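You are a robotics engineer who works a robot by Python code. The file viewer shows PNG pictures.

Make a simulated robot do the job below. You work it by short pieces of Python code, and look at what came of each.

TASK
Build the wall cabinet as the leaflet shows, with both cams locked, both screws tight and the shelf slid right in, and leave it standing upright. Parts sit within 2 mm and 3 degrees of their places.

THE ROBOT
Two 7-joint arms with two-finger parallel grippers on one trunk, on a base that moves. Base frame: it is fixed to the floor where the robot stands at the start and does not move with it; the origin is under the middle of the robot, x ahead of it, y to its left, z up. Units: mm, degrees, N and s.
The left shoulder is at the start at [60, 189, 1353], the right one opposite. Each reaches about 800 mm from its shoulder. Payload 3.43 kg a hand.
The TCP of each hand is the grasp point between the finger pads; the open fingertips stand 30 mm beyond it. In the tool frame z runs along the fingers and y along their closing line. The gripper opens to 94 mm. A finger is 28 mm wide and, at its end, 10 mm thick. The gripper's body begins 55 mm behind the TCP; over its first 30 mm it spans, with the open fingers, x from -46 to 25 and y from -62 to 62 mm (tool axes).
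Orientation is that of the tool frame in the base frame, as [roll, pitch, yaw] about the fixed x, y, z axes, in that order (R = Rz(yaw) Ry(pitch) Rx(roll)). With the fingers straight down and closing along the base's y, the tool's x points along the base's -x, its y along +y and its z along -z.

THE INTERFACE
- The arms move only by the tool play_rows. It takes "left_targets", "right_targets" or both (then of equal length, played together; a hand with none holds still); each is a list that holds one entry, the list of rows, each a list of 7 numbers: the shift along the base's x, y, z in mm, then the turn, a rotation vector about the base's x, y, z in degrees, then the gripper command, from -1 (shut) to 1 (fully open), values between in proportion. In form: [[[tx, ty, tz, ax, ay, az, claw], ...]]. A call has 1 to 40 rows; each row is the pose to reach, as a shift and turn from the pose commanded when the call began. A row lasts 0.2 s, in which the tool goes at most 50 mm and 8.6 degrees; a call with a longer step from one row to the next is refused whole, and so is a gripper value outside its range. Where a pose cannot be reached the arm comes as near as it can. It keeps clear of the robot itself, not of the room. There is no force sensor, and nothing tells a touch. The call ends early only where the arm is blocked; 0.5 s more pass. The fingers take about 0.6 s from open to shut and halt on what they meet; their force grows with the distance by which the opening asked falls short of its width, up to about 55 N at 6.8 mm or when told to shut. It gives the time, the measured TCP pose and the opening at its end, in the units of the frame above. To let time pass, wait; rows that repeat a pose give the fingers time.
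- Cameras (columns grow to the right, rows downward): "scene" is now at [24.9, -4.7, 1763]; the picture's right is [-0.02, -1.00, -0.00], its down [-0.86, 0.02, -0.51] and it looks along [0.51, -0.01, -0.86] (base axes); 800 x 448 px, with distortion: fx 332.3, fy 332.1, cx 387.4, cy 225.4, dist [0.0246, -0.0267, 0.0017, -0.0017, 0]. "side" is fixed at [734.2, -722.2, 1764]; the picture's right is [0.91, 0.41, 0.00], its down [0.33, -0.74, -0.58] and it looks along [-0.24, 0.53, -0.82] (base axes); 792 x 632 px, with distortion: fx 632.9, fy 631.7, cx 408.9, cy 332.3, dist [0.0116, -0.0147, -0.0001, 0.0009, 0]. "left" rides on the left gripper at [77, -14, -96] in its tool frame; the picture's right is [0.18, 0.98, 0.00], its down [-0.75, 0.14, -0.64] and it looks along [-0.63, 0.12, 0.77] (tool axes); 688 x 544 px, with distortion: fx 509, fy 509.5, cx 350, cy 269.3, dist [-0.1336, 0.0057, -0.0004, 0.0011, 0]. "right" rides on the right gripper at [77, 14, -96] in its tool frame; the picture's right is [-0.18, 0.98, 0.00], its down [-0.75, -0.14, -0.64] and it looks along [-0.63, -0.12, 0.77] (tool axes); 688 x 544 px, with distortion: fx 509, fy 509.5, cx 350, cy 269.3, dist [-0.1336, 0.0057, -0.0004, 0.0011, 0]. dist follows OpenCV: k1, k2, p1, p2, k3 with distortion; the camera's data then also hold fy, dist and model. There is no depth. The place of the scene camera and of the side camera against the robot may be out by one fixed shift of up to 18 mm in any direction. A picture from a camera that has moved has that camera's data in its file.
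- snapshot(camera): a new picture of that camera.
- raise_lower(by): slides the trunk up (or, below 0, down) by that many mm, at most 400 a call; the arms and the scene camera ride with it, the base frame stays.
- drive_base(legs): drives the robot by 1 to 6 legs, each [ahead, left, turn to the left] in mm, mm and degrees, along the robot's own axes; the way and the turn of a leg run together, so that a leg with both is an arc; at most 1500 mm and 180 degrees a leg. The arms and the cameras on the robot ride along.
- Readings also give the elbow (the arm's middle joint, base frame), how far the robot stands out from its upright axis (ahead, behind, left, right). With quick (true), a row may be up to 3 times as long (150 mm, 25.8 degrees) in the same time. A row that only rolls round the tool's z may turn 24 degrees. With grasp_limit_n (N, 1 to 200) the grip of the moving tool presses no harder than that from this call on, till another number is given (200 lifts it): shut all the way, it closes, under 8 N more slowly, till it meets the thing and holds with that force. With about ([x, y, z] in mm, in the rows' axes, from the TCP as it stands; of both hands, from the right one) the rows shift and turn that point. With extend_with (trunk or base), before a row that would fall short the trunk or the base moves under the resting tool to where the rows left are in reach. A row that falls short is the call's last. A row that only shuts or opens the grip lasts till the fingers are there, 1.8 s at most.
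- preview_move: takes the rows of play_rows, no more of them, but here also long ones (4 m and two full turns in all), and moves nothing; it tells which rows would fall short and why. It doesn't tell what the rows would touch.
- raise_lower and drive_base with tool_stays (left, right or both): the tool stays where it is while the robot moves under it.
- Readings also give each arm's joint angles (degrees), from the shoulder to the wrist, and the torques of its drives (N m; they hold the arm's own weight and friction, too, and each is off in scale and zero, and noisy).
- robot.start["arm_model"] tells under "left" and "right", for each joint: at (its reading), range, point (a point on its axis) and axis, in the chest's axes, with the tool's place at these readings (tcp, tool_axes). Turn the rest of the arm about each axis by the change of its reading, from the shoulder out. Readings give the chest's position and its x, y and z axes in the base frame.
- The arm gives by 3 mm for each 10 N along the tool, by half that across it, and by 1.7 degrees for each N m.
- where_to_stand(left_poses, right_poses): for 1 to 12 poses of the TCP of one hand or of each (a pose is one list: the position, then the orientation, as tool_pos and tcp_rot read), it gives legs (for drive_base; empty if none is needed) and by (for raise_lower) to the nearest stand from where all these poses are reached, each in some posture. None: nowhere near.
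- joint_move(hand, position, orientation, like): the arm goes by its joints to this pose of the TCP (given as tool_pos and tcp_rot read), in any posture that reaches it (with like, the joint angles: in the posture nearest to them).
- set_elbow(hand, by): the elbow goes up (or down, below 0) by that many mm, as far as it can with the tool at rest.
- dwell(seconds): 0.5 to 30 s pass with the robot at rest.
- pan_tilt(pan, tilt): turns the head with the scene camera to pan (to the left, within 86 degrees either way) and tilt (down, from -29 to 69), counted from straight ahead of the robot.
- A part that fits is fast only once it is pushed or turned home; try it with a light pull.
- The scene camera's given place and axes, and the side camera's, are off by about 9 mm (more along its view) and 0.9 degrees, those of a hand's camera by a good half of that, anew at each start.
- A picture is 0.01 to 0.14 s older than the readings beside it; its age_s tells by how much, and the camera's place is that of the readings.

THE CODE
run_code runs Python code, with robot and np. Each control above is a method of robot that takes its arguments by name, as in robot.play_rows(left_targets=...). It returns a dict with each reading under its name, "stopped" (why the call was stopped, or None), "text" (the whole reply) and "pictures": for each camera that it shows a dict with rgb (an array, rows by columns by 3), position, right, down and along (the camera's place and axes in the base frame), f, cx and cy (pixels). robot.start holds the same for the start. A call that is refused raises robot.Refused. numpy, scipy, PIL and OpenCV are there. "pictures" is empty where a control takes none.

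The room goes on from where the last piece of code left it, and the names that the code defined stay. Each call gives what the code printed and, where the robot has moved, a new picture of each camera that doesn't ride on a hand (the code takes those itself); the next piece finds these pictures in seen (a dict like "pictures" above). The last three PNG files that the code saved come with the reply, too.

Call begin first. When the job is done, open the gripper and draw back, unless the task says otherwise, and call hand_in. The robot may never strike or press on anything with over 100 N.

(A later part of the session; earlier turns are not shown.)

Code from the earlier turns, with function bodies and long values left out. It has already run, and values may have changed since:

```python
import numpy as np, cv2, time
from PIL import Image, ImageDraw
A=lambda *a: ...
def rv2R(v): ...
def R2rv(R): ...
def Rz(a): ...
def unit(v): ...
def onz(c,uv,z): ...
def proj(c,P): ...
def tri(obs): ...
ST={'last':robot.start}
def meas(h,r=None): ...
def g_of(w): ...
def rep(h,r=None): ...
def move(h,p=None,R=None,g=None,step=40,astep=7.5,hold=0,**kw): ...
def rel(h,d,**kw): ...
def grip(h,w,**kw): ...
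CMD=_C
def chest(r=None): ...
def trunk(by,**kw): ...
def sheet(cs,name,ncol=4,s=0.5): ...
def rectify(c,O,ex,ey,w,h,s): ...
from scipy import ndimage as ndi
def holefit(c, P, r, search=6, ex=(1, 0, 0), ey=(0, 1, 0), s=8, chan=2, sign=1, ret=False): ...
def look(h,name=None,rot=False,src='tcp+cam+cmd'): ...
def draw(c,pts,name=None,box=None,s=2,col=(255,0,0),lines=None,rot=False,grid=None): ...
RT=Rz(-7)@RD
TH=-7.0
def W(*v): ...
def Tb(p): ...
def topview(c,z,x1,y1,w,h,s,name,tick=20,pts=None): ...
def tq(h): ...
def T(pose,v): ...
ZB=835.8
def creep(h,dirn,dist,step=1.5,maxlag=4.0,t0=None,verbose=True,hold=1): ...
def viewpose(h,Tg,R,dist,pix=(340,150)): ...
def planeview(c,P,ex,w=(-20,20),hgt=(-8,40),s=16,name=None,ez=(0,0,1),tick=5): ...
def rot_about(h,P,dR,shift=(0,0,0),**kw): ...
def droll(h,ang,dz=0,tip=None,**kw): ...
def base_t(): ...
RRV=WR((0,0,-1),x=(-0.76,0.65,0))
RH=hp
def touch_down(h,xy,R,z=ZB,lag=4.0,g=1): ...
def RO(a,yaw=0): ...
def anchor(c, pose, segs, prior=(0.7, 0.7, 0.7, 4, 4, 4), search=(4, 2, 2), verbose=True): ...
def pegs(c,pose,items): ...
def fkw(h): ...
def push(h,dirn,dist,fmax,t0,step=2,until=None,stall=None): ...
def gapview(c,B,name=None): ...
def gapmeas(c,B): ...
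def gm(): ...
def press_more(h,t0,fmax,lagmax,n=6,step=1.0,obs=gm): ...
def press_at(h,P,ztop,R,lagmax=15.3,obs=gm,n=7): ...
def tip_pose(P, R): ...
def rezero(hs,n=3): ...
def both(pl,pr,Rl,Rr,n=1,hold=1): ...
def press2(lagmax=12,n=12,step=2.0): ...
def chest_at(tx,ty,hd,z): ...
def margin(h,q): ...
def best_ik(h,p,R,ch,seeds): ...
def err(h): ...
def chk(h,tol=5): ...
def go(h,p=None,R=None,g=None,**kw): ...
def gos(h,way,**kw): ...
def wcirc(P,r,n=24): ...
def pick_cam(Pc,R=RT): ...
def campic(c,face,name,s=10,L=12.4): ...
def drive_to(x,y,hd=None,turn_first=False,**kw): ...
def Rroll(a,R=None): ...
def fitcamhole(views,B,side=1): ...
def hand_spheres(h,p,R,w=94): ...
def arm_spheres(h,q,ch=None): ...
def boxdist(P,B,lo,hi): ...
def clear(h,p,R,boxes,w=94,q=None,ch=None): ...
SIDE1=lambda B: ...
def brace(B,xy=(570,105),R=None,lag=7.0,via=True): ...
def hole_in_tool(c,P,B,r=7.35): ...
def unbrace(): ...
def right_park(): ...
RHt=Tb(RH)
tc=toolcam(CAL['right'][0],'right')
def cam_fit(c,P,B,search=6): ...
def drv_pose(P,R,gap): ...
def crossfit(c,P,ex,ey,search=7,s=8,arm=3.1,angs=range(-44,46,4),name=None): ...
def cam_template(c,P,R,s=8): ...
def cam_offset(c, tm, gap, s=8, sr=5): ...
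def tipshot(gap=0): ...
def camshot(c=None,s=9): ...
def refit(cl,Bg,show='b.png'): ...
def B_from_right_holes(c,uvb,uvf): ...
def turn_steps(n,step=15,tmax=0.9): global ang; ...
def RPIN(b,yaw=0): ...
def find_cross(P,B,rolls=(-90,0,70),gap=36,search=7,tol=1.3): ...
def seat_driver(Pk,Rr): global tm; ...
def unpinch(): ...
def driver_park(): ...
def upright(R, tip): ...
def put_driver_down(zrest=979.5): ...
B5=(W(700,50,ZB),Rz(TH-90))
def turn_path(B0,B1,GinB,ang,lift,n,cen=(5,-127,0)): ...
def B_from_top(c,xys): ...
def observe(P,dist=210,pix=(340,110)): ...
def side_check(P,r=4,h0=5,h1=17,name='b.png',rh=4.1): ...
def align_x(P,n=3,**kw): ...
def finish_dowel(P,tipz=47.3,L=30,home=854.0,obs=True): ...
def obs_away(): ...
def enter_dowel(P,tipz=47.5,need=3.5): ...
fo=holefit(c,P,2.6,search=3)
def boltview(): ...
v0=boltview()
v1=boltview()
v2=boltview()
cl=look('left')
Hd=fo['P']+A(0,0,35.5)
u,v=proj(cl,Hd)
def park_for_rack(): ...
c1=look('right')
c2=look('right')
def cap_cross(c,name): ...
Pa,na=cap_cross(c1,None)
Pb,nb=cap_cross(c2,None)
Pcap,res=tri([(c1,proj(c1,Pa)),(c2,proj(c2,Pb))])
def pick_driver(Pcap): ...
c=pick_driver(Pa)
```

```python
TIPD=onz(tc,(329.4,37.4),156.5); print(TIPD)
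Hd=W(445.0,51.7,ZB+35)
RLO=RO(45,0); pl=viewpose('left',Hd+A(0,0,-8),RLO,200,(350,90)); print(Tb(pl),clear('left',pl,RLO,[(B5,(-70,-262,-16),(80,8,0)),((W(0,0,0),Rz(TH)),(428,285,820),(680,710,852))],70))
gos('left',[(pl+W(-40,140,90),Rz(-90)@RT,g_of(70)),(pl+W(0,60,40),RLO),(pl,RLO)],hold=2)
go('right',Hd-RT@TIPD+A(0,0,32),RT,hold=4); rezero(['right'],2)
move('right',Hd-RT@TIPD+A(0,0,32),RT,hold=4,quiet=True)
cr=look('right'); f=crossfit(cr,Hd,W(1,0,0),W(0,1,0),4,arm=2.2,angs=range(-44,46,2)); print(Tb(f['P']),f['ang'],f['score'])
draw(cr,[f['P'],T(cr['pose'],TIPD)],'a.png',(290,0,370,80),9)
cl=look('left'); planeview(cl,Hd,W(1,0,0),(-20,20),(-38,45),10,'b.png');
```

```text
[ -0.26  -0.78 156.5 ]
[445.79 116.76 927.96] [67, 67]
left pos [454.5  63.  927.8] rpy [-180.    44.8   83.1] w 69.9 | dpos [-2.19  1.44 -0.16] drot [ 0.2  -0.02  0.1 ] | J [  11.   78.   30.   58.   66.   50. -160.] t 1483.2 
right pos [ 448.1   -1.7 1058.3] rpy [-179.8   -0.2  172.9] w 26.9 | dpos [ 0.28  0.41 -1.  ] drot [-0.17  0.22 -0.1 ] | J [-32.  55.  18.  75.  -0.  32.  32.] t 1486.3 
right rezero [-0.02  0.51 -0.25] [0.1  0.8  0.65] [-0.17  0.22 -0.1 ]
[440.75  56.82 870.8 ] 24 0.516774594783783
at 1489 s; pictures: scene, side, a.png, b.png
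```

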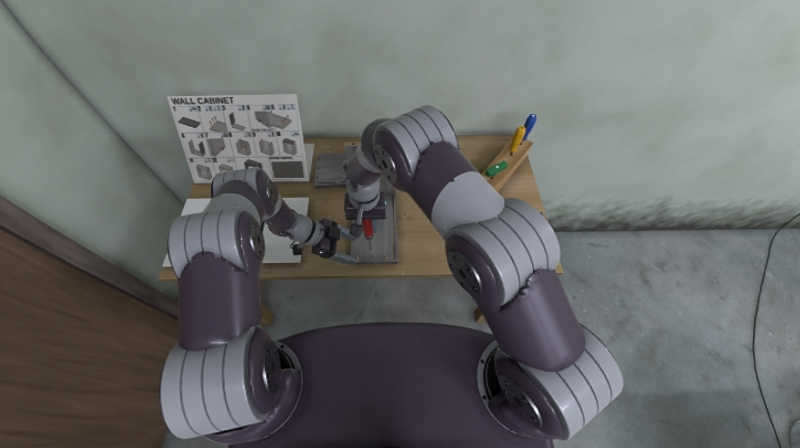

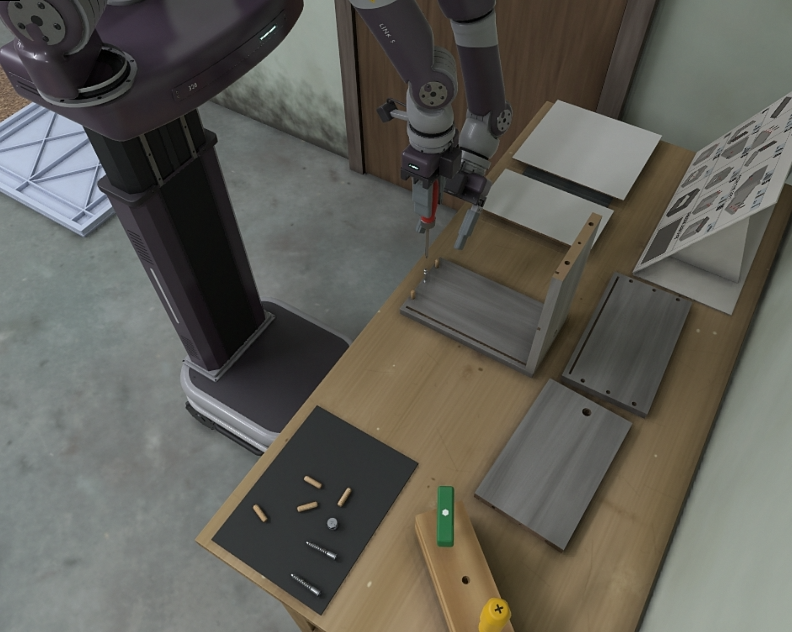

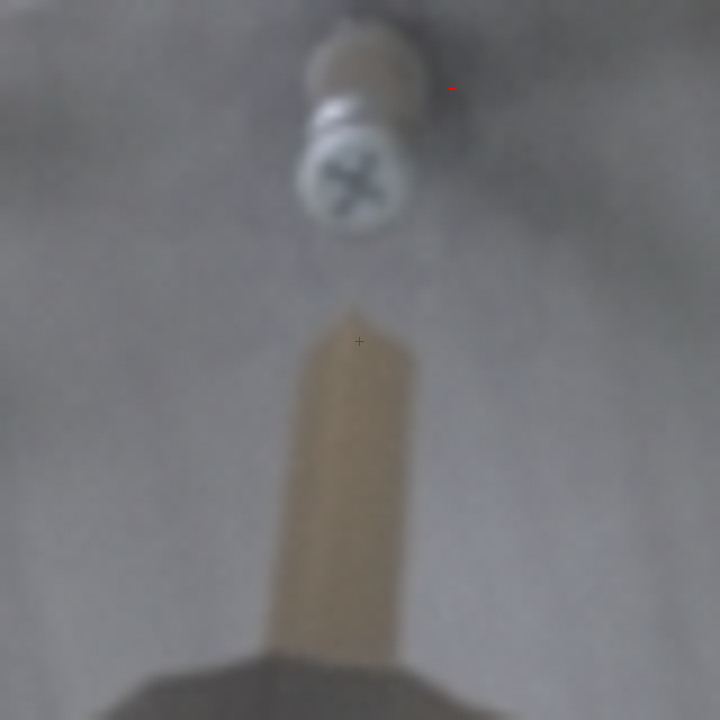

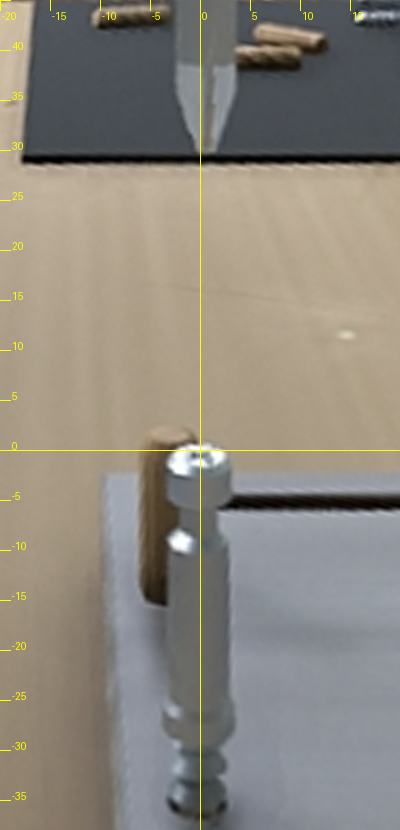

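```python
def cross_small(c,P,search=3,s=12,arm=2.1,wid=0.35,rm=2.6):
    ex,ey=W(1,0,0),W(0,1,0); Wd=search+rm+0.5; O=A(P)-Wd*ex-Wd*ey
    g=rectify(c,O,ex,ey,2*Wd,2*Wd,s).astype(np.float32).mean(2); n=int(rm*s); Y,X=np.mgrid[-n:n+1,-n:n+1]/s; m=(np.hypot(X,Y)<rm).astype(np.float32); best=(-9,)
    for a in range(-44,46,2):
        ca,sa=np.cos(np.radians(a)),np.sin(np.radians(a)); U=X*ca+Y*sa; V=-X*sa+Y*ca
        t=((np.abs(U)<arm)&(np.abs(V)<wid))|((np.abs(V)<arm)&(np.abs(U)<wid)); t=-ndi.gaussian_filter(t.astype(np.float32),0.35*s)
        r=np.nan_to_num(cv2.matchTemplate(g,t,cv2.TM_CCOEFF_NORMED,mask=m)); _,mx,_,loc=cv2.minMaxLoc(r)
        if mx>best[0]: best=(mx,a,loc[0]+n,loc[1]+n)
    Q=O+ex*best[2]/s+ey*best[3]/s; return dict(P=Q,ang=best[1],score=best[0])
f=cross_small(cr,onz(cr,(328.8,19.5),Hd[2]),1.5); print(Tb(f['P']),f['ang'],f['score'])
a0=f['ang']-4; a0=a0%90+90     # CCW-turned start, so that clockwise strokes have room
Rr=Rz(a0)@RT; print(a0)
Hd=A(f['P'][0],f['P'][1],Hd[2]); Hd=W(445.0,Tb(Hd)[1],Hd[2])
go('right',Hd-Rr@TIPD+A(0,0,25),Rr,hold=4)
cr=look('right'); f=cross_small(cr,Hd,3); print(Tb(f['P']),f['ang'],f['score'],'tip',Tb(T(cr['pose'],TIPD)))
draw(cr,[f['P'],T(cr['pose'],TIPD),A(*T(cr['pose'],TIPD)[:2],Hd[2])],'a.png',(290,0,370,80),9)
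cl=look('left'); planeview(cl,Hd,W(1,0,0),(-15,15),(-10,40),16,'b.png');
```

```text
[445.08  50.52 870.8 ] -40 0.839665949344635
136
right pos [ 447.    -5.4 1052.1] rpy [179.6   0.2 -51. ] w 26.9 | dpos [-0.39 -0.62 -0.2 ] drot [-0.1   0.44  0.  ] | J [ -31.   55.   20.   74.    0.   32. -105.] t 1494.1 
[444.9   53.26 870.8 ] -44 0.7925428152084351 tip [443.98  49.9  895.05]
at 1494 s; pictures: scene, side, a.png, b.png
```

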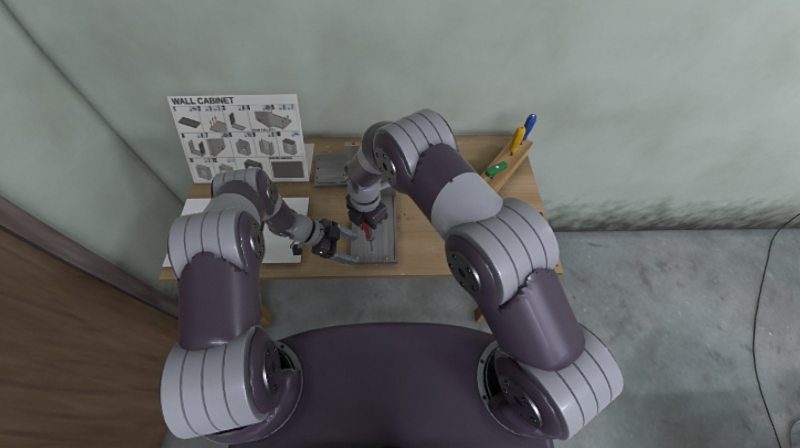

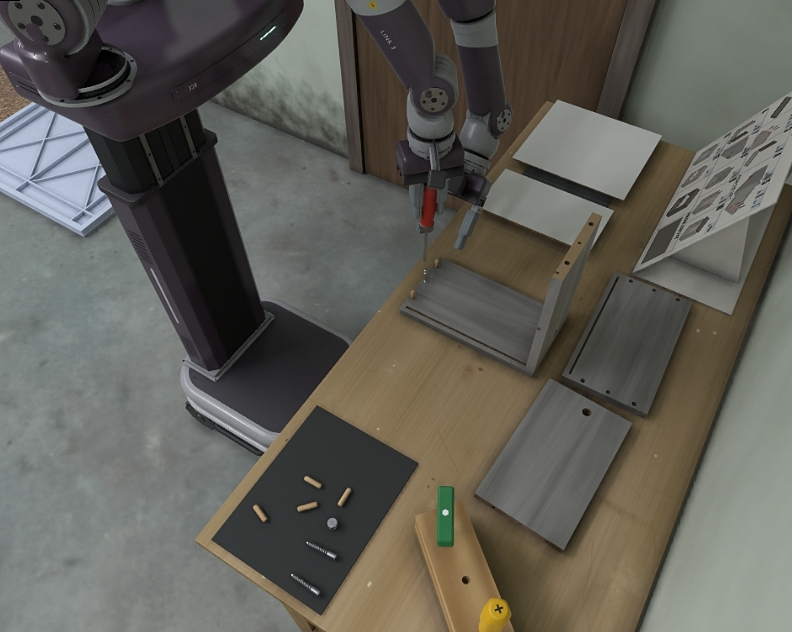

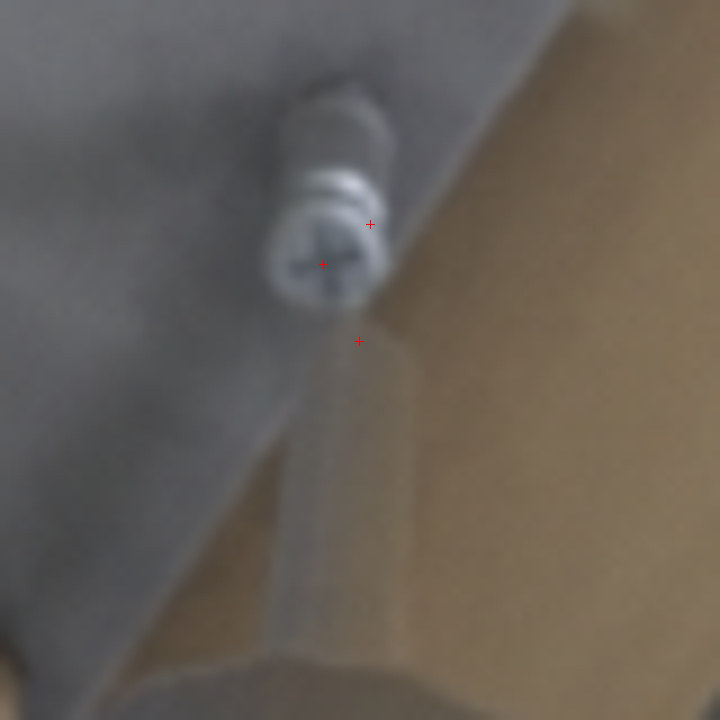

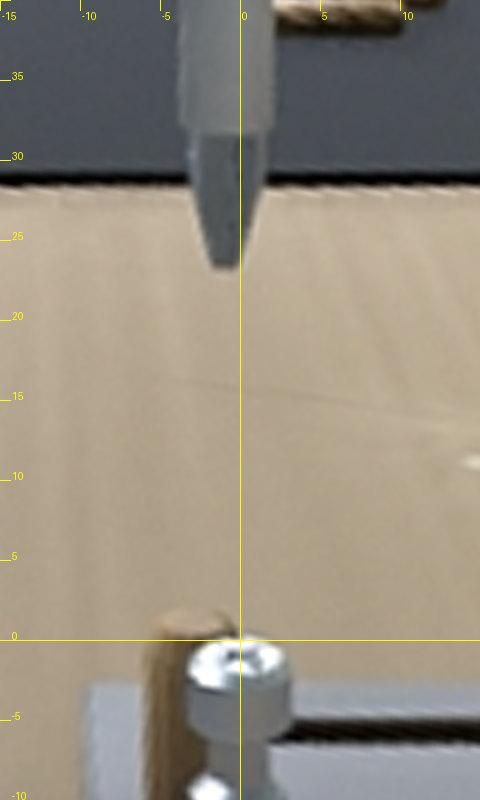

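```python
rel('right',W(1.0,3.1,-10),hold=4,quiet=True)
def both_views(h=12):
    cr=look('right'); tp=T(cr['pose'],TIPD); f=cross_small(cr,Hd,3.5); print('head',Tb(f['P']),f['ang'],round(f['score'],2),'tip',Tb(tp),'offset in tool',cr['pose'][1].T@(f['P']-tp))
    a=np.array(draw(cr,[tp,A(tp[0],tp[1],Hd[2])],None,(305,10,355,70),10))
    cl=look('left'); b=planeview(cl,Hd,W(1,0,0),(-12,12),(-8,22),20,'b.png')
    Image.fromarray(np.hstack([a,np.array(Image.open('b.png'))])).save('b.png')
both_views()
```

```text
head [445.15  53.09 870.8 ] -40 0.83 tip [445.49  53.44 884.94] offset in tool [ 0.03  0.43 14.14]
at 1495 s; pictures: scene, side, b.png
```

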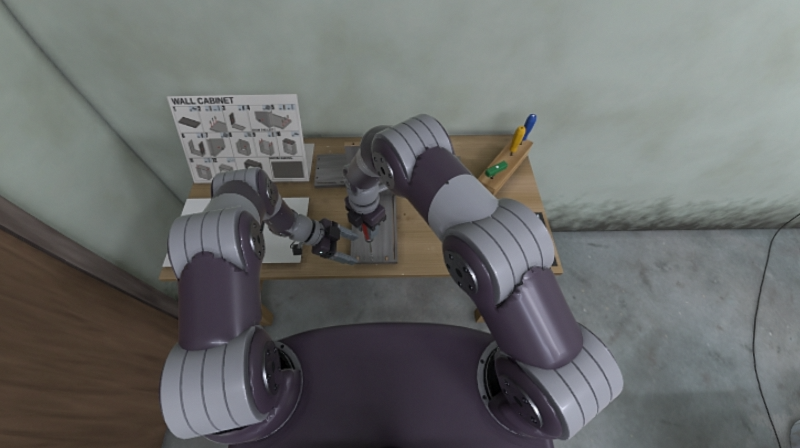

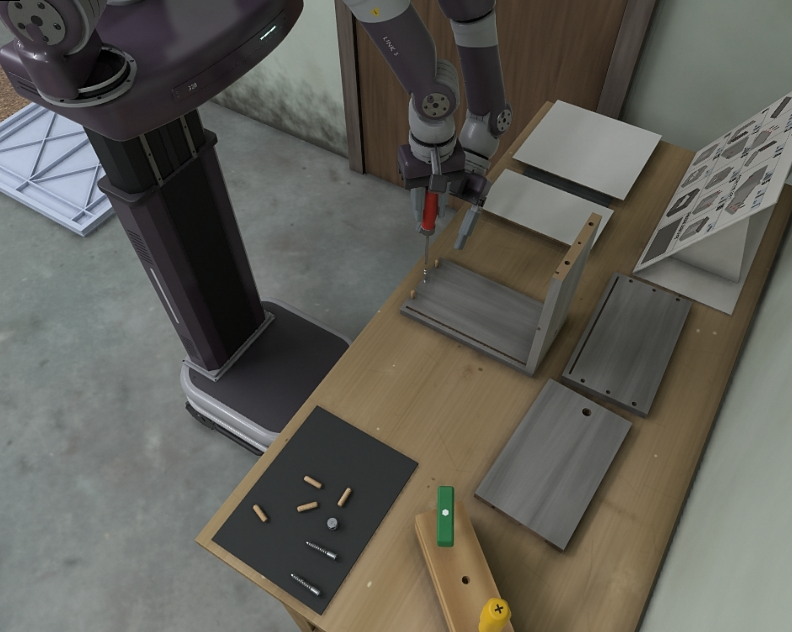

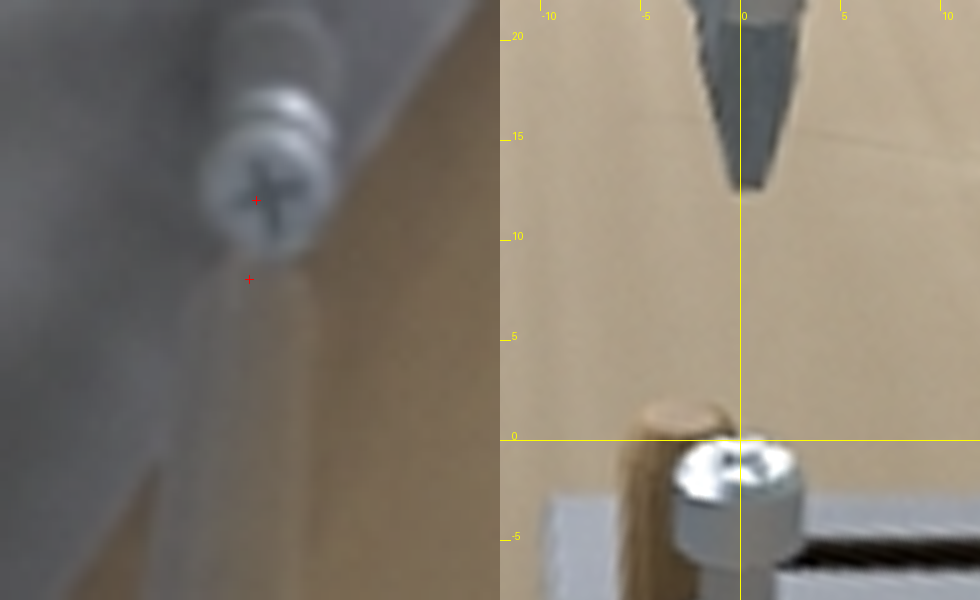

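```python
rel('right',W(-0.35,-0.3,-10),step=5,hold=2,quiet=True)
log=creep('right',(0,0,-1),14,step=1.3,maxlag=3.5)
def bview(): 
    return planeview(look('left'),Hd,W(1,0,0),(-10,10),(-39,12),12)
v0=bview()
log=creep('right',(0,0,-1),8,step=1.5,maxlag=7.5,verbose=False); print(log[-1],meas('right')[0])
sheet([v0,bview()],'b.png',2,1.0)
```

```text
1.3 lag 0.3 e [0.56 0.25 0.29] F [ 0. -0.  0.] p [ 449.    -1.5 1030.7] w 26.9
2.5 lag -0.1 e [ 0.17 -0.66 -0.11] F [ 0. -0.  0.] p [ 448.1   -2.4 1029. ] w 26.9
3.8 lag -0.9 e [-0.23 -0.66 -0.86] F [-0. -1.  1.] p [ 447.9   -3.2 1026.4] w 26.9
5.1 lag -0.2 e [ 0.22 -0.51 -0.16] F [-1. -1.  2.] p [ 448.6   -1.9 1026.8] w 27.2
6.4 lag -1.0 e [ 0.39 -0.55 -1.  ] F [-0. -1.  3.] p [ 448.8   -2.2 1024.6] w 27.2
7.6 lag 0.2 e [ 0.51 -0.43  0.17] F [-1. -1.  5.] p [ 448.9   -2.1 1024.5] w 27.2
8.9 lag 1.5 e [ 0.55 -0.92  1.45] F [-1.  0.  6.] p [ 448.9   -2.6 1024.5] w 27.2
10.2 lag 2.7 e [ 0.47 -0.13  2.69] F [-0. -0. 10.] p [ 448.9   -1.8 1024.5] w 27.2
11.5 lag 4.2 e [ 1.24 -0.97  4.16] F [-1. -0. 13.] p [ 449.3   -2.2 1024.5] w 27.2
(4.0, np.float64(8.185403463925923)) [ 448.6   -1.3 1024.9]
at 1503 s; pictures: scene, side, b.png
```

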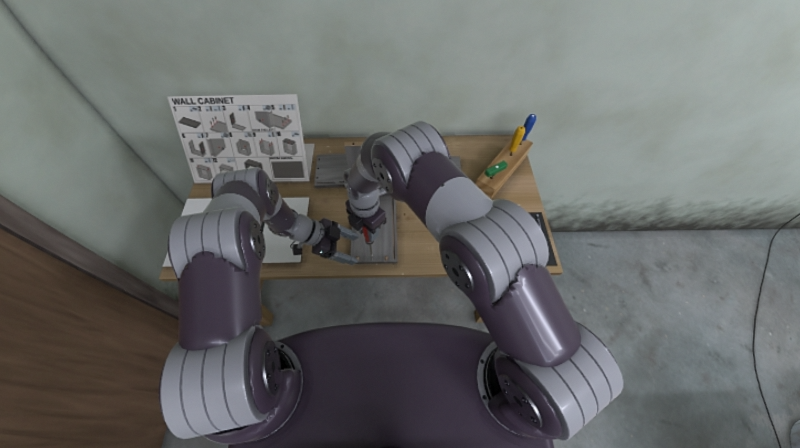

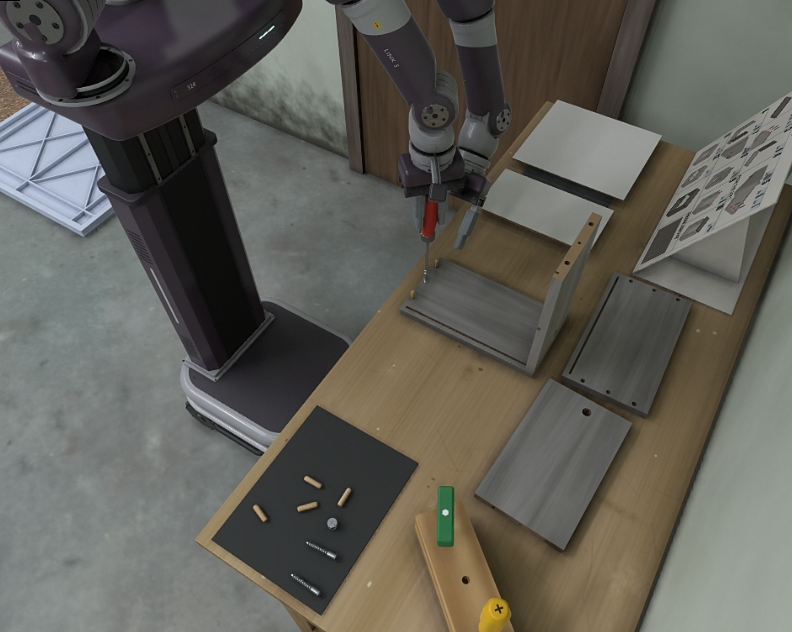

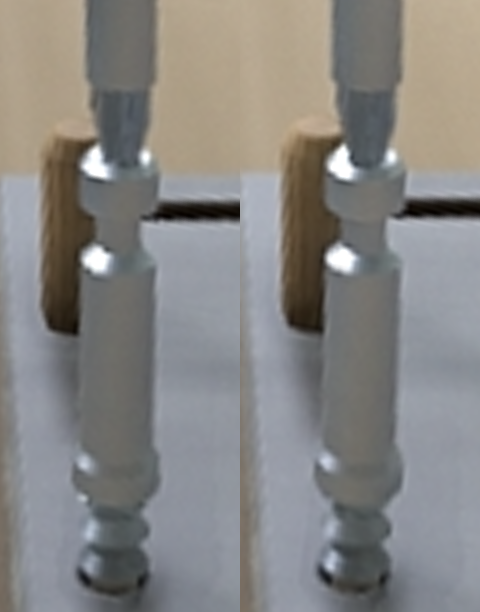

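```python
def stroke(n=4,step=60,pitch=2.3,tmax=0.42,lag0=8.5,back=True,view=bview):
    done=0; hit=False
    for i in range(n):
        lag=meas('right')[0][2]-CMD['right'][0][2]; dz=pitch*step/360+np.clip((lag0-lag)*0.5,-0.5,0.6)
        droll('right',step,dz=dz,astep=12,hold=1,quiet=True); done+=step
        p,R=meas('right'); t7=tq('right')[6]; e=p-CMD['right'][0]
        print('  ',done,'t7 %.2f'%t7,'z',p[2],'e',e,'drot',R2rv(CMD['right'][1].T@R),'w',ST['last']['right_grip_width'])
        if t7>tmax: hit=True; break
    v=view()
    if back and not hit: droll('right',-done,astep=20,hold=1,quiet=True)
    return hit,v
vs=[]
for k in range(3):
    hit,v=stroke(); vs.append(v)
    if hit: break
sheet(vs,'b.png',4,1.0)
```

```text
60 t7 0.09 z 1025.4 e [1.2  0.45 9.16] drot [-0.1  0.1 -0.4] w 27.2
   120 t7 0.07 z 1024.9 e [ 0.45 -0.25  8.71] drot [ 0.2  0.1 -0.3] w 27.2
   180 t7 0.17 z 1022.7 e [0.33 0.09 6.79] drot [ 0.7 -0.3 -0.3] w 27.2
   240 t7 0.12 z 1022.3 e [0.25 0.63 7.37] drot [ 0.4 -0.9 -0.2] w 27.2
   60 t7 0.09 z 1023.1 e [ 1.   -1.05  8.52] drot [-0.1  0.1 -0.6] w 27.2
   120 t7 0.18 z 1022.2 e [-0.95 -0.05  7.99] drot [ 0.5 -0.  -0.4] w 27.2
   180 t7 0.11 z 1021.3 e [-0.07 -0.21  7.73] drot [ 0.8 -0.3 -0.4] w 27.2
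   240 t7 0.17 z 1020.8 e [-0.45 -0.07  8.  ] drot [ 0.3 -0.7 -0.6] w 27.2
   60 t7 0.08 z 1020.5 e [-0.   -0.55  8.28] drot [-0.2  0.2 -0.6] w 27.2
   120 t7 0.19 z 1020.1 e [-0.35 -1.35  8.37] drot [ 0.3  0.2 -0.7] w 27.2
   180 t7 0.17 z 1020.0 e [ 0.03 -2.21  8.72] drot [ 0.3 -0.3 -0.7] w 27.2
   240 t7 0.17 z 1019.4 e [ 0.45 -0.37  8.39] drot [ 0.39 -0.8  -0.8 ] w 27.2
at 1532 s; pictures: scene, side, b.png
```

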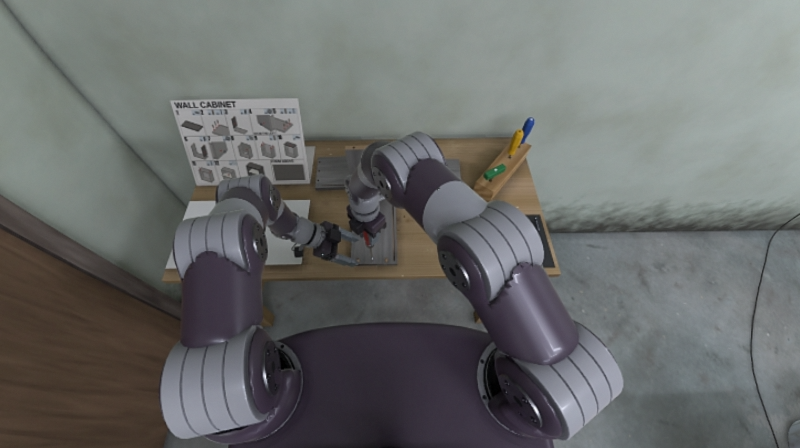

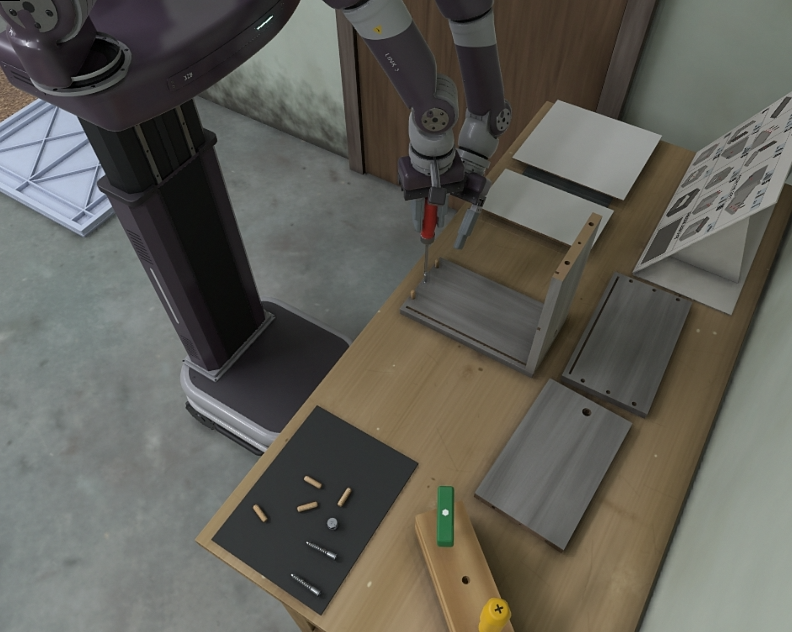

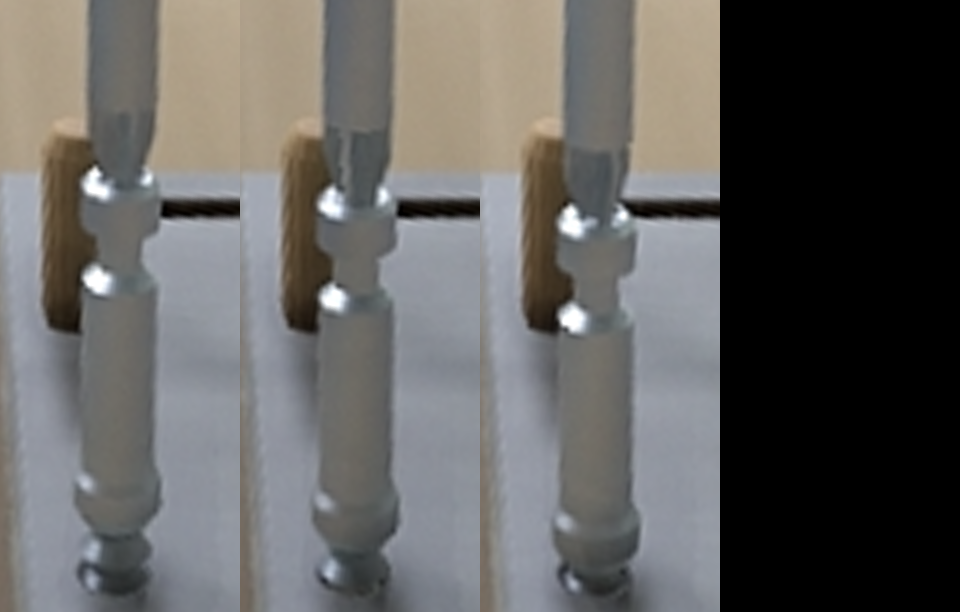

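```python
vs=[]
hit,v=stroke(n=6,step=40); vs.append(v)
if not hit:
    hit,v=stroke(n=16,step=15); vs.append(v)
print(hit); sheet(vs,'b.png',2,1.0)
```

```text
40 t7 0.18 z 1019.0 e [1.06 1.33 8.35] drot [-0.4 -0.1 -0.5] w 27.2
   80 t7 0.26 z 1018.3 e [ 0.93 -0.33  7.98] drot [-0.3  0.3 -0.8] w 27.2
   120 t7 0.19 z 1018.0 e [ 0.45 -0.35  8.2 ] drot [ 0.4  0.1 -0.5] w 27.2
   160 t7 0.25 z 1016.9 e [ 0.39 -0.42  7.5 ] drot [ 0.4 -0.2 -0.7] w 27.2
   200 t7 0.25 z 1016.5 e [ 0.32 -0.51  7.86] drot [ 0.5 -0.4 -0.8] w 27.2
   240 t7 0.28 z 1016.8 e [0.35 0.03 8.73] drot [ 0.29 -1.1  -0.9 ] w 27.2
   15 t7 0.28 z 1016.9 e [0.08 1.24 9.06] drot [-0.8 -0.1 -0.6] w 27.1
   30 t7 0.25 z 1016.8 e [-0.19  1.16  8.78] drot [-0.7  0.2 -0.6] w 27.2
   45 t7 0.26 z 1016.7 e [-0.02  0.36  8.63] drot [-0.4  0.2 -0.8] w 27.2
   60 t7 0.25 z 1016.2 e [ 0.8  -0.55  8.16] drot [-0.2  0.2 -0.9] w 27.2
   75 t7 0.21 z 1016.1 e [ 0.46 -0.77  8.33] drot [-0.1  0.1 -0.6] w 27.2
   90 t7 0.31 z 1016.0 e [ 0.77 -0.46  8.41] drot [ 0.1  0.4 -0.8] w 27.2
   105 t7 0.23 z 1015.9 e [ 0.53 -0.83  8.45] drot [ 0.2  0.2 -0.8] w 27.2
   120 t7 0.31 z 1015.7 e [ 0.25 -0.75  8.37] drot [ 0.3 -0.  -0.6] w 27.2
   135 t7 0.22 z 1015.8 e [-0.35  0.48  8.63] drot [ 0.6  0.1 -0.5] w 27.2
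   150 t7 0.24 z 1015.7 e [-1.07  0.26  8.56] drot [ 0.5 -0.3 -0.5] w 27.2
   165 t7 0.30 z 1015.5 e [-0.88  0.1   8.43] drot [ 0.7 -0.2 -0.7] w 27.2
   180 t7 0.26 z 1015.3 e [-0.77  0.79  8.36] drot [ 0.6 -0.6 -0.6] w 27.2
   195 t7 0.56 z 1015.1 e [0.16 0.33 8.33] drot [ 0.69 -0.91 -1.59] w 27.2
True
at 1553 s; pictures: scene, side, b.png
```

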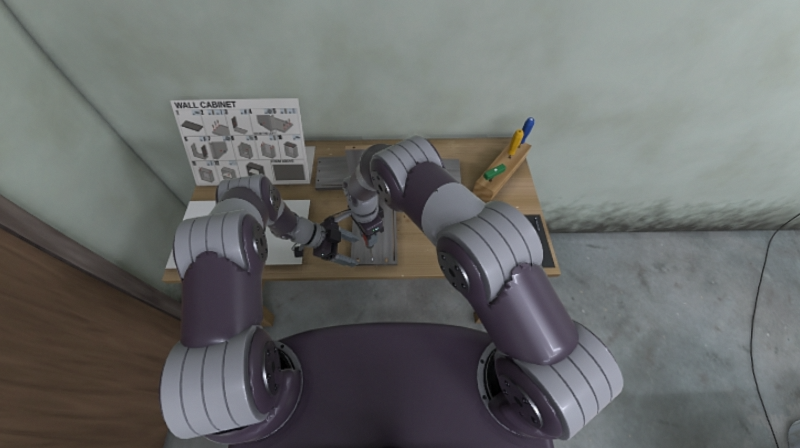

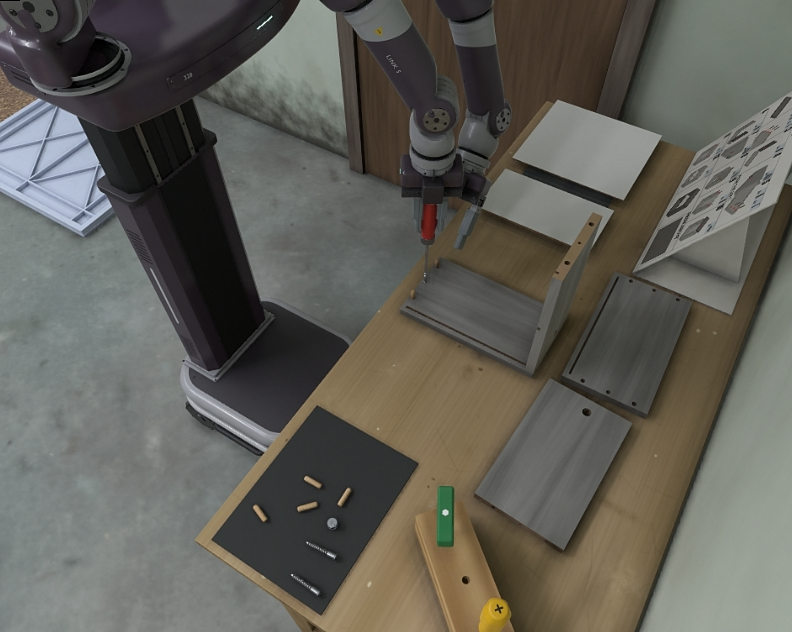

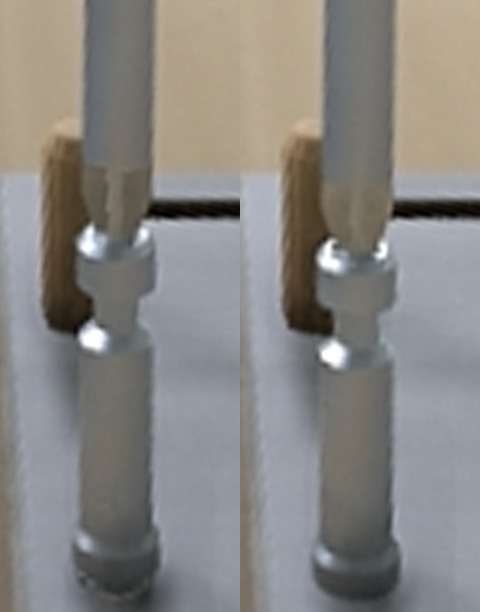

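```python
hit,v=stroke(n=3,step=3,tmax=0.66,back=False,pitch=0)
droll('right',-3,hold=1,quiet=True)
rel('right',(0,0,14),step=4,quiet=True); rel('right',(0,0,35),step=12,quiet=True)
sheet([v,bview()],'b.png',2,1.0)
go('right',W(440,0,1100),RT,quiet=True)
c=look('right'); draw(c,[T(c['pose'],TIPD)],'a.png',(290,10,370,90),8,grid=10)
go('right',W(430,-210,1160),RT,quiet=True)
gos('left',[(pl+W(0,60,40),RLO),(pl+W(-40,140,90),Rz(-90)@RT,1),(W(330,355,1160),RT)],quiet=True); rep('left')
```

```text
3 t7 0.72 z 1015.0 e [0.13 0.46 8.31] drot [ 0.59 -0.91 -1.3 ] w 27.2
left pos [ 371.8  313.9 1161.1] rpy [-179.8    0.3  172.8] w 93.8 | dpos [1.   1.76 1.1 ] drot [-0.24 -0.27 -0.2 ] | J [ 31.  29.  18. 117.   1.  16. -32.] t 1565.8
at 1566 s; pictures: scene, side, b.png, a.png
```

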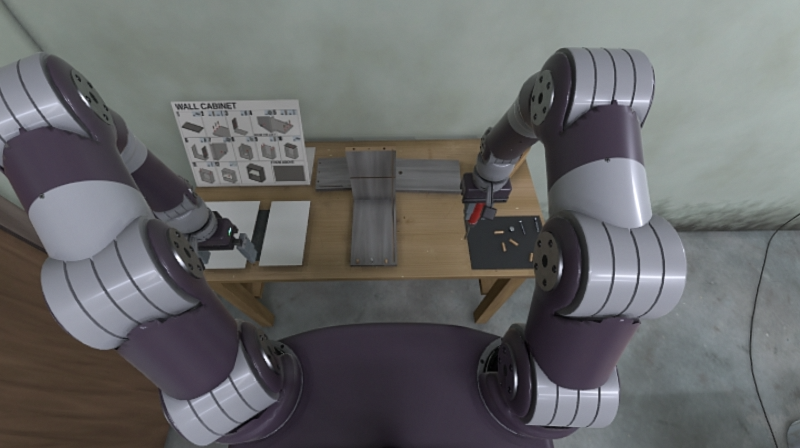

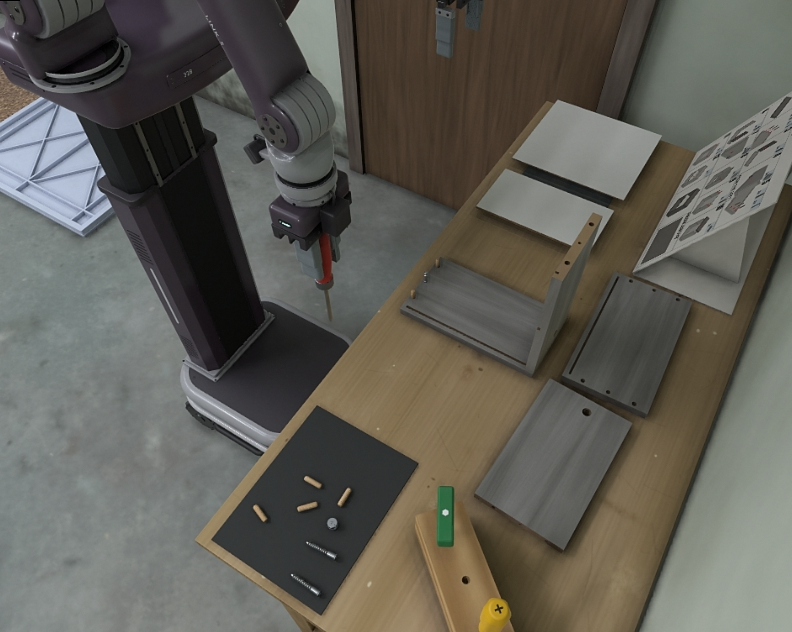

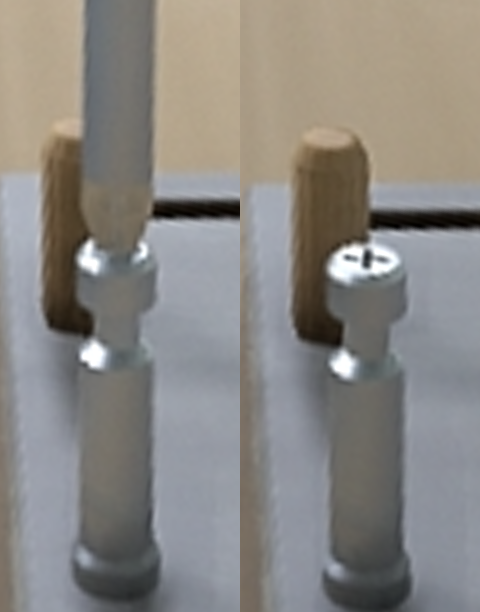

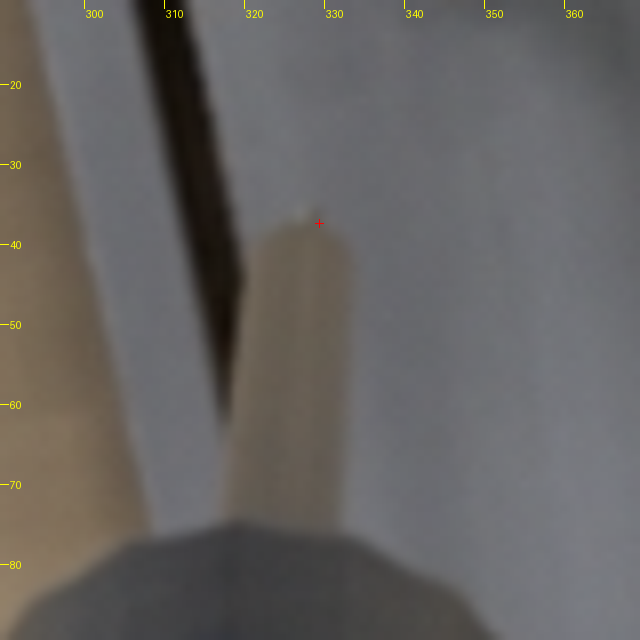

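```python
TIPD=onz(tc,(327.6,39.8),156.0); print(TIPD)
drive_to(265,-110)
def driver_to_hole():
    Ru=upright(RRV,TIPD)
    gos('right',[(A(RH[0],RH[1],1160)+W(-10,10,0),Ru),(A(RH[0],RH[1],1160),Ru)],hold=1,quiet=True)
    move('right',RH+A(0,0,24)-Ru@TIPD,Ru,step=20,hold=4,quiet=True)
    c=look('right'); f=holefit(c,RH,4.8,search=5); tp=T(c['pose'],TIPD); d=f['P']-tp; print(Tb(f['P']),f['r'],f['rms'],'d',d)
    draw(c,[f['P'],tp,A(tp[0],tp[1],RH[2])],'a.png',(290,0,370,80),7,grid=10)
    assert np.hypot(d[0],d[1])<3.5
    rel('right',(d[0]*0.7,d[1]*0.7,0),quiet=True,hold=1)
driver_to_hole(); put_driver_down()
go('right',W(720,-250,1100),RT,g=1,quiet=True)
go('right',W(745,-150,1000),RT,hold=3)
cr=look('right','b.png'); topview(cr,ZB,900,10,300,220,3.3,'c.png');
```

```text
[ -1.06  -1.78 156.  ]
base [248.2, -137.6, -7.3] chest [257.3, -140.2, 1394.0] None []
base(table) (array([ 263.12, -106.33]), -7.3) L [ 607.74  247.71 1160.3 ] R [ 708.62 -316.2  1160.3 ]
[ 769.22 -403.45  891.5 ] 4.499006286931071 0.4248270790515289 d [ -0.85  -0.39 -23.48]
1.5 lag -0.3 e [-0.41 -1.66 -0.25] F [-2.  0.  3.] p [ 713.3 -496.1  984.4] w 27.2
3.0 lag 0.1 e [-1.05 -2.12  0.15] F [-2.  1.  2.] p [ 713.1 -495.3  982.5] w 27.2
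4.5 lag 0.0 e [ 0.58 -1.47  0.04] F [-2.  0.  1.] p [ 714.4 -495.3  980.5] w 27.2
6.0 lag 0.8 e [ 0.08 -2.02  0.79] F [-1.  0.  3.] p [ 714.3 -495.8  979.4] w 27.2
7.5 lag 2.2 e [ 0.16 -1.82  2.22] F [-2.  0.  6.] p [ 714.4 -495.6  979.3] w 27.2
9.0 lag 3.7 e [ 0.35 -1.7   3.72] F [-4. -0. 12.] p [ 714.6 -495.5  979.3] w 27.2
right pos [ 715.2 -496.   977.7] rpy [179.3  -0.4 132.4] w 49.8 | dpos [ 0.94 -2.16 -1.02] drot [ 0.04 -0.03 -0.06] | J [14. 68. 25. 60.  2. 27. 25.] t 1582.9 
right pos [ 714.7 -494.4 1074.8] rpy [179.3  -0.4 132.4] w 49.8 | dpos [ 0.44 -0.56 -0.2 ] drot [ 0.04 -0.03 -0.06] | J [14. 52. 26. 72.  2. 31. 25.] t 1584.6 
right pos [ 720.3 -239.2  999.9] rpy [-180.    -0.1  172.8] w 94.1 | dpos [-0.87  0.47 -0.1 ] drot [ 0.01  0.1  -0.2 ] | J [-19.  62.  28.  66.   0.  25.  19.] t 1587.9
at 1588 s; pictures: scene, side, a.png, b.png, c.png
```

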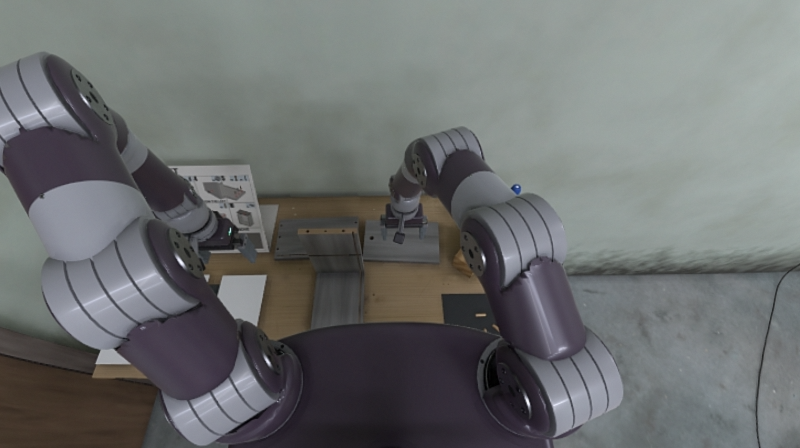

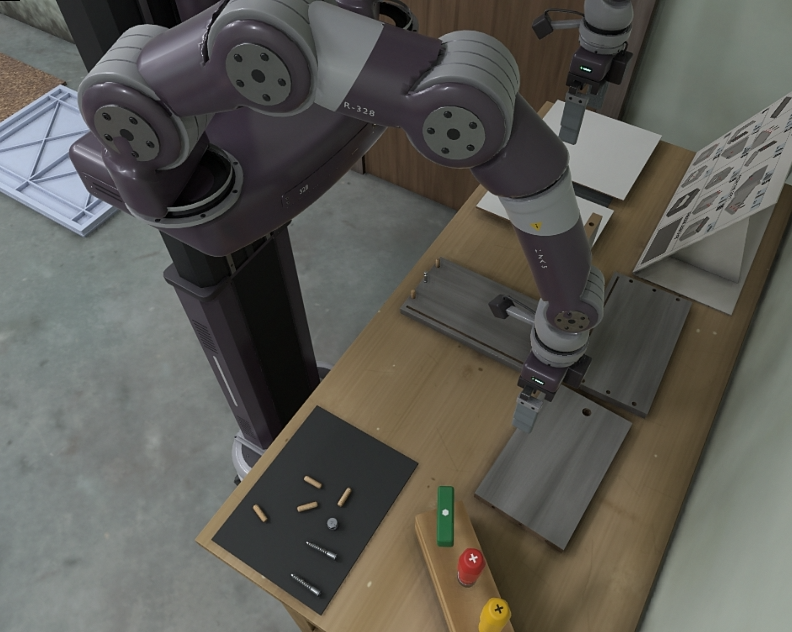

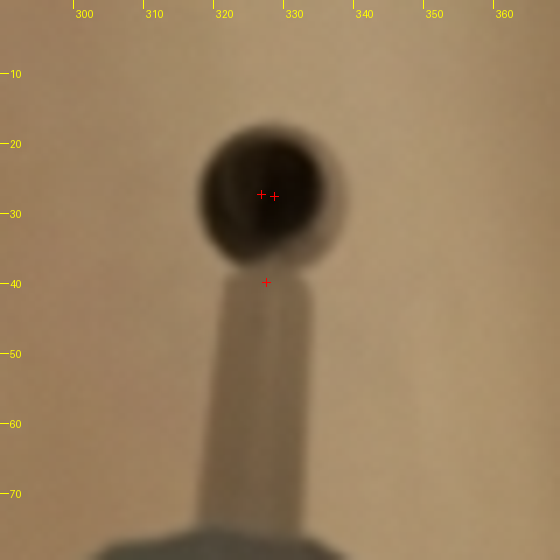

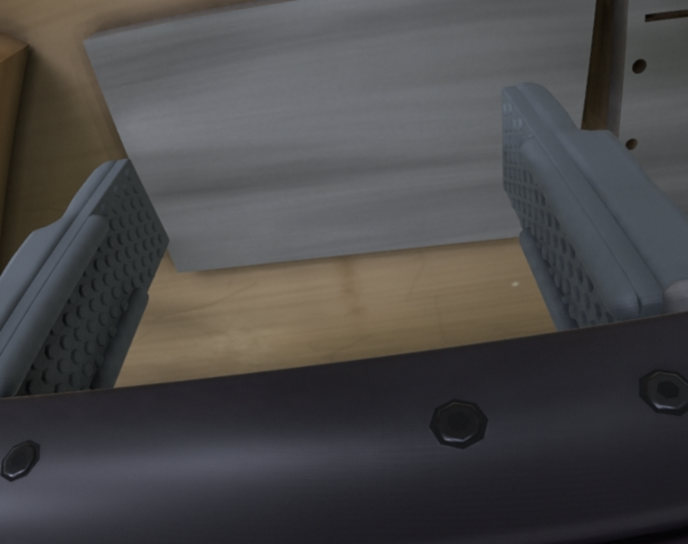

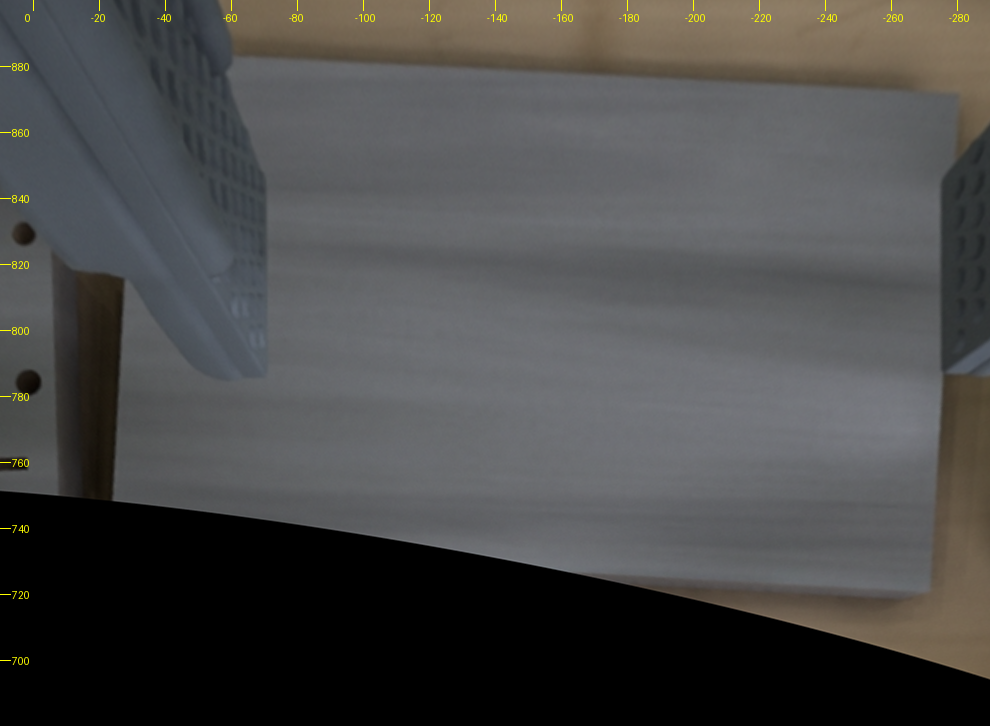

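```python
Ra=Rz(87)@RT
go('right',W(800,-155,930),Ra,g=1,hold=2)
touch_down('right',(803,-152),Ra,lag=5.0)
rel('right',W(-3,-12,0),step=4,quiet=True)
rot_about('right',CMD['right'][0],Rz(-90),astep=3,hold=2)
rel('right',W(-70,5,0),step=5,hold=2)
rel('right',(0,0,12),step=4,quiet=True); go('right',W(690,-155,1010),RT,hold=3)
cr=look('right','b.png'); topview(cr,ZB,900,-20,280,300,3,'c.png');
```

```text
right pos [ 774.8 -252.8  928.4] rpy [ 179.8    0.  -100.1] w 94.1 | dpos [-0.35 -1.46 -1.6 ] drot [ 0.03  0.2  -0.1 ] | J [-17.  88.  15.  41.   0.  37. -71.] t 1591.0 
pressed (7.0, np.float64(5.747826880065418)) [ 778.1 -249.1  866.2]
right pos [ 772.4 -261.3  868.6] rpy [179.7   0.1 169.8] w 94.1 | dpos [-1.65 -1.03  6.8 ] drot [ 0.28 -0.15 -0.2 ] | J [-16. 107.   5.  26.   0.  41.  18.] t 1603.8 
right pos [ 703.5 -248.   869. ] rpy [179.7   0.1 169.9] w 94.1 | dpos [-1.68 -1.22  7.2 ] drot [ 0.28 -0.15 -0.1 ] | J [-19.  86.  25.  47.   0.  21.  21.] t 1607.5 
right pos [ 664.6 -238.8 1017.6] rpy [179.6  -0.1 172.6] w 94.1 | dpos [-1.37 -0.87  7.6 ] drot [ 0.41  0.05 -0.4 ] | J [-21.  49.  37.  78.   1.  16.  20.] t 1610.8 
right pos [ 664.6 -238.8 1017.6] rpy [179.6  -0.1 172.6] w 94.1 | dpos [-1.37 -0.87  7.6 ] drot [ 0.41  0.05 -0.4 ] | J [-21.  49.  37.  78.   1.  16.  20.] t 1610.8 
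Traceback (most recent call last):
  File "code191", line 7, in <module>
    rel('right',(0,0,12),step=4,quiet=True); go('right',W(690,-155,1010),RT,hold=3)
                                             ~~^^^^^^^^^^^^^^^^^^^^^^^^^^^^^^^^^^^^
  File "code109", line 9, in go
    r=move(h,p,R,g,**kw); chk(h); return r
                          ~~~^^^
  File "code109", line 6, in chk
    rep(h); raise Stop('pose missed by %.1f mm %.1f deg'%(e,a))
            ^^^^^^^^^^^^^^^^^^^^^^^^^^^^^^^^^^^^^^^^^^^^^^^^^^^
Stop: pose missed by 7.8 mm 0.6 deg
at 1611 s; pictures: scene, side
```

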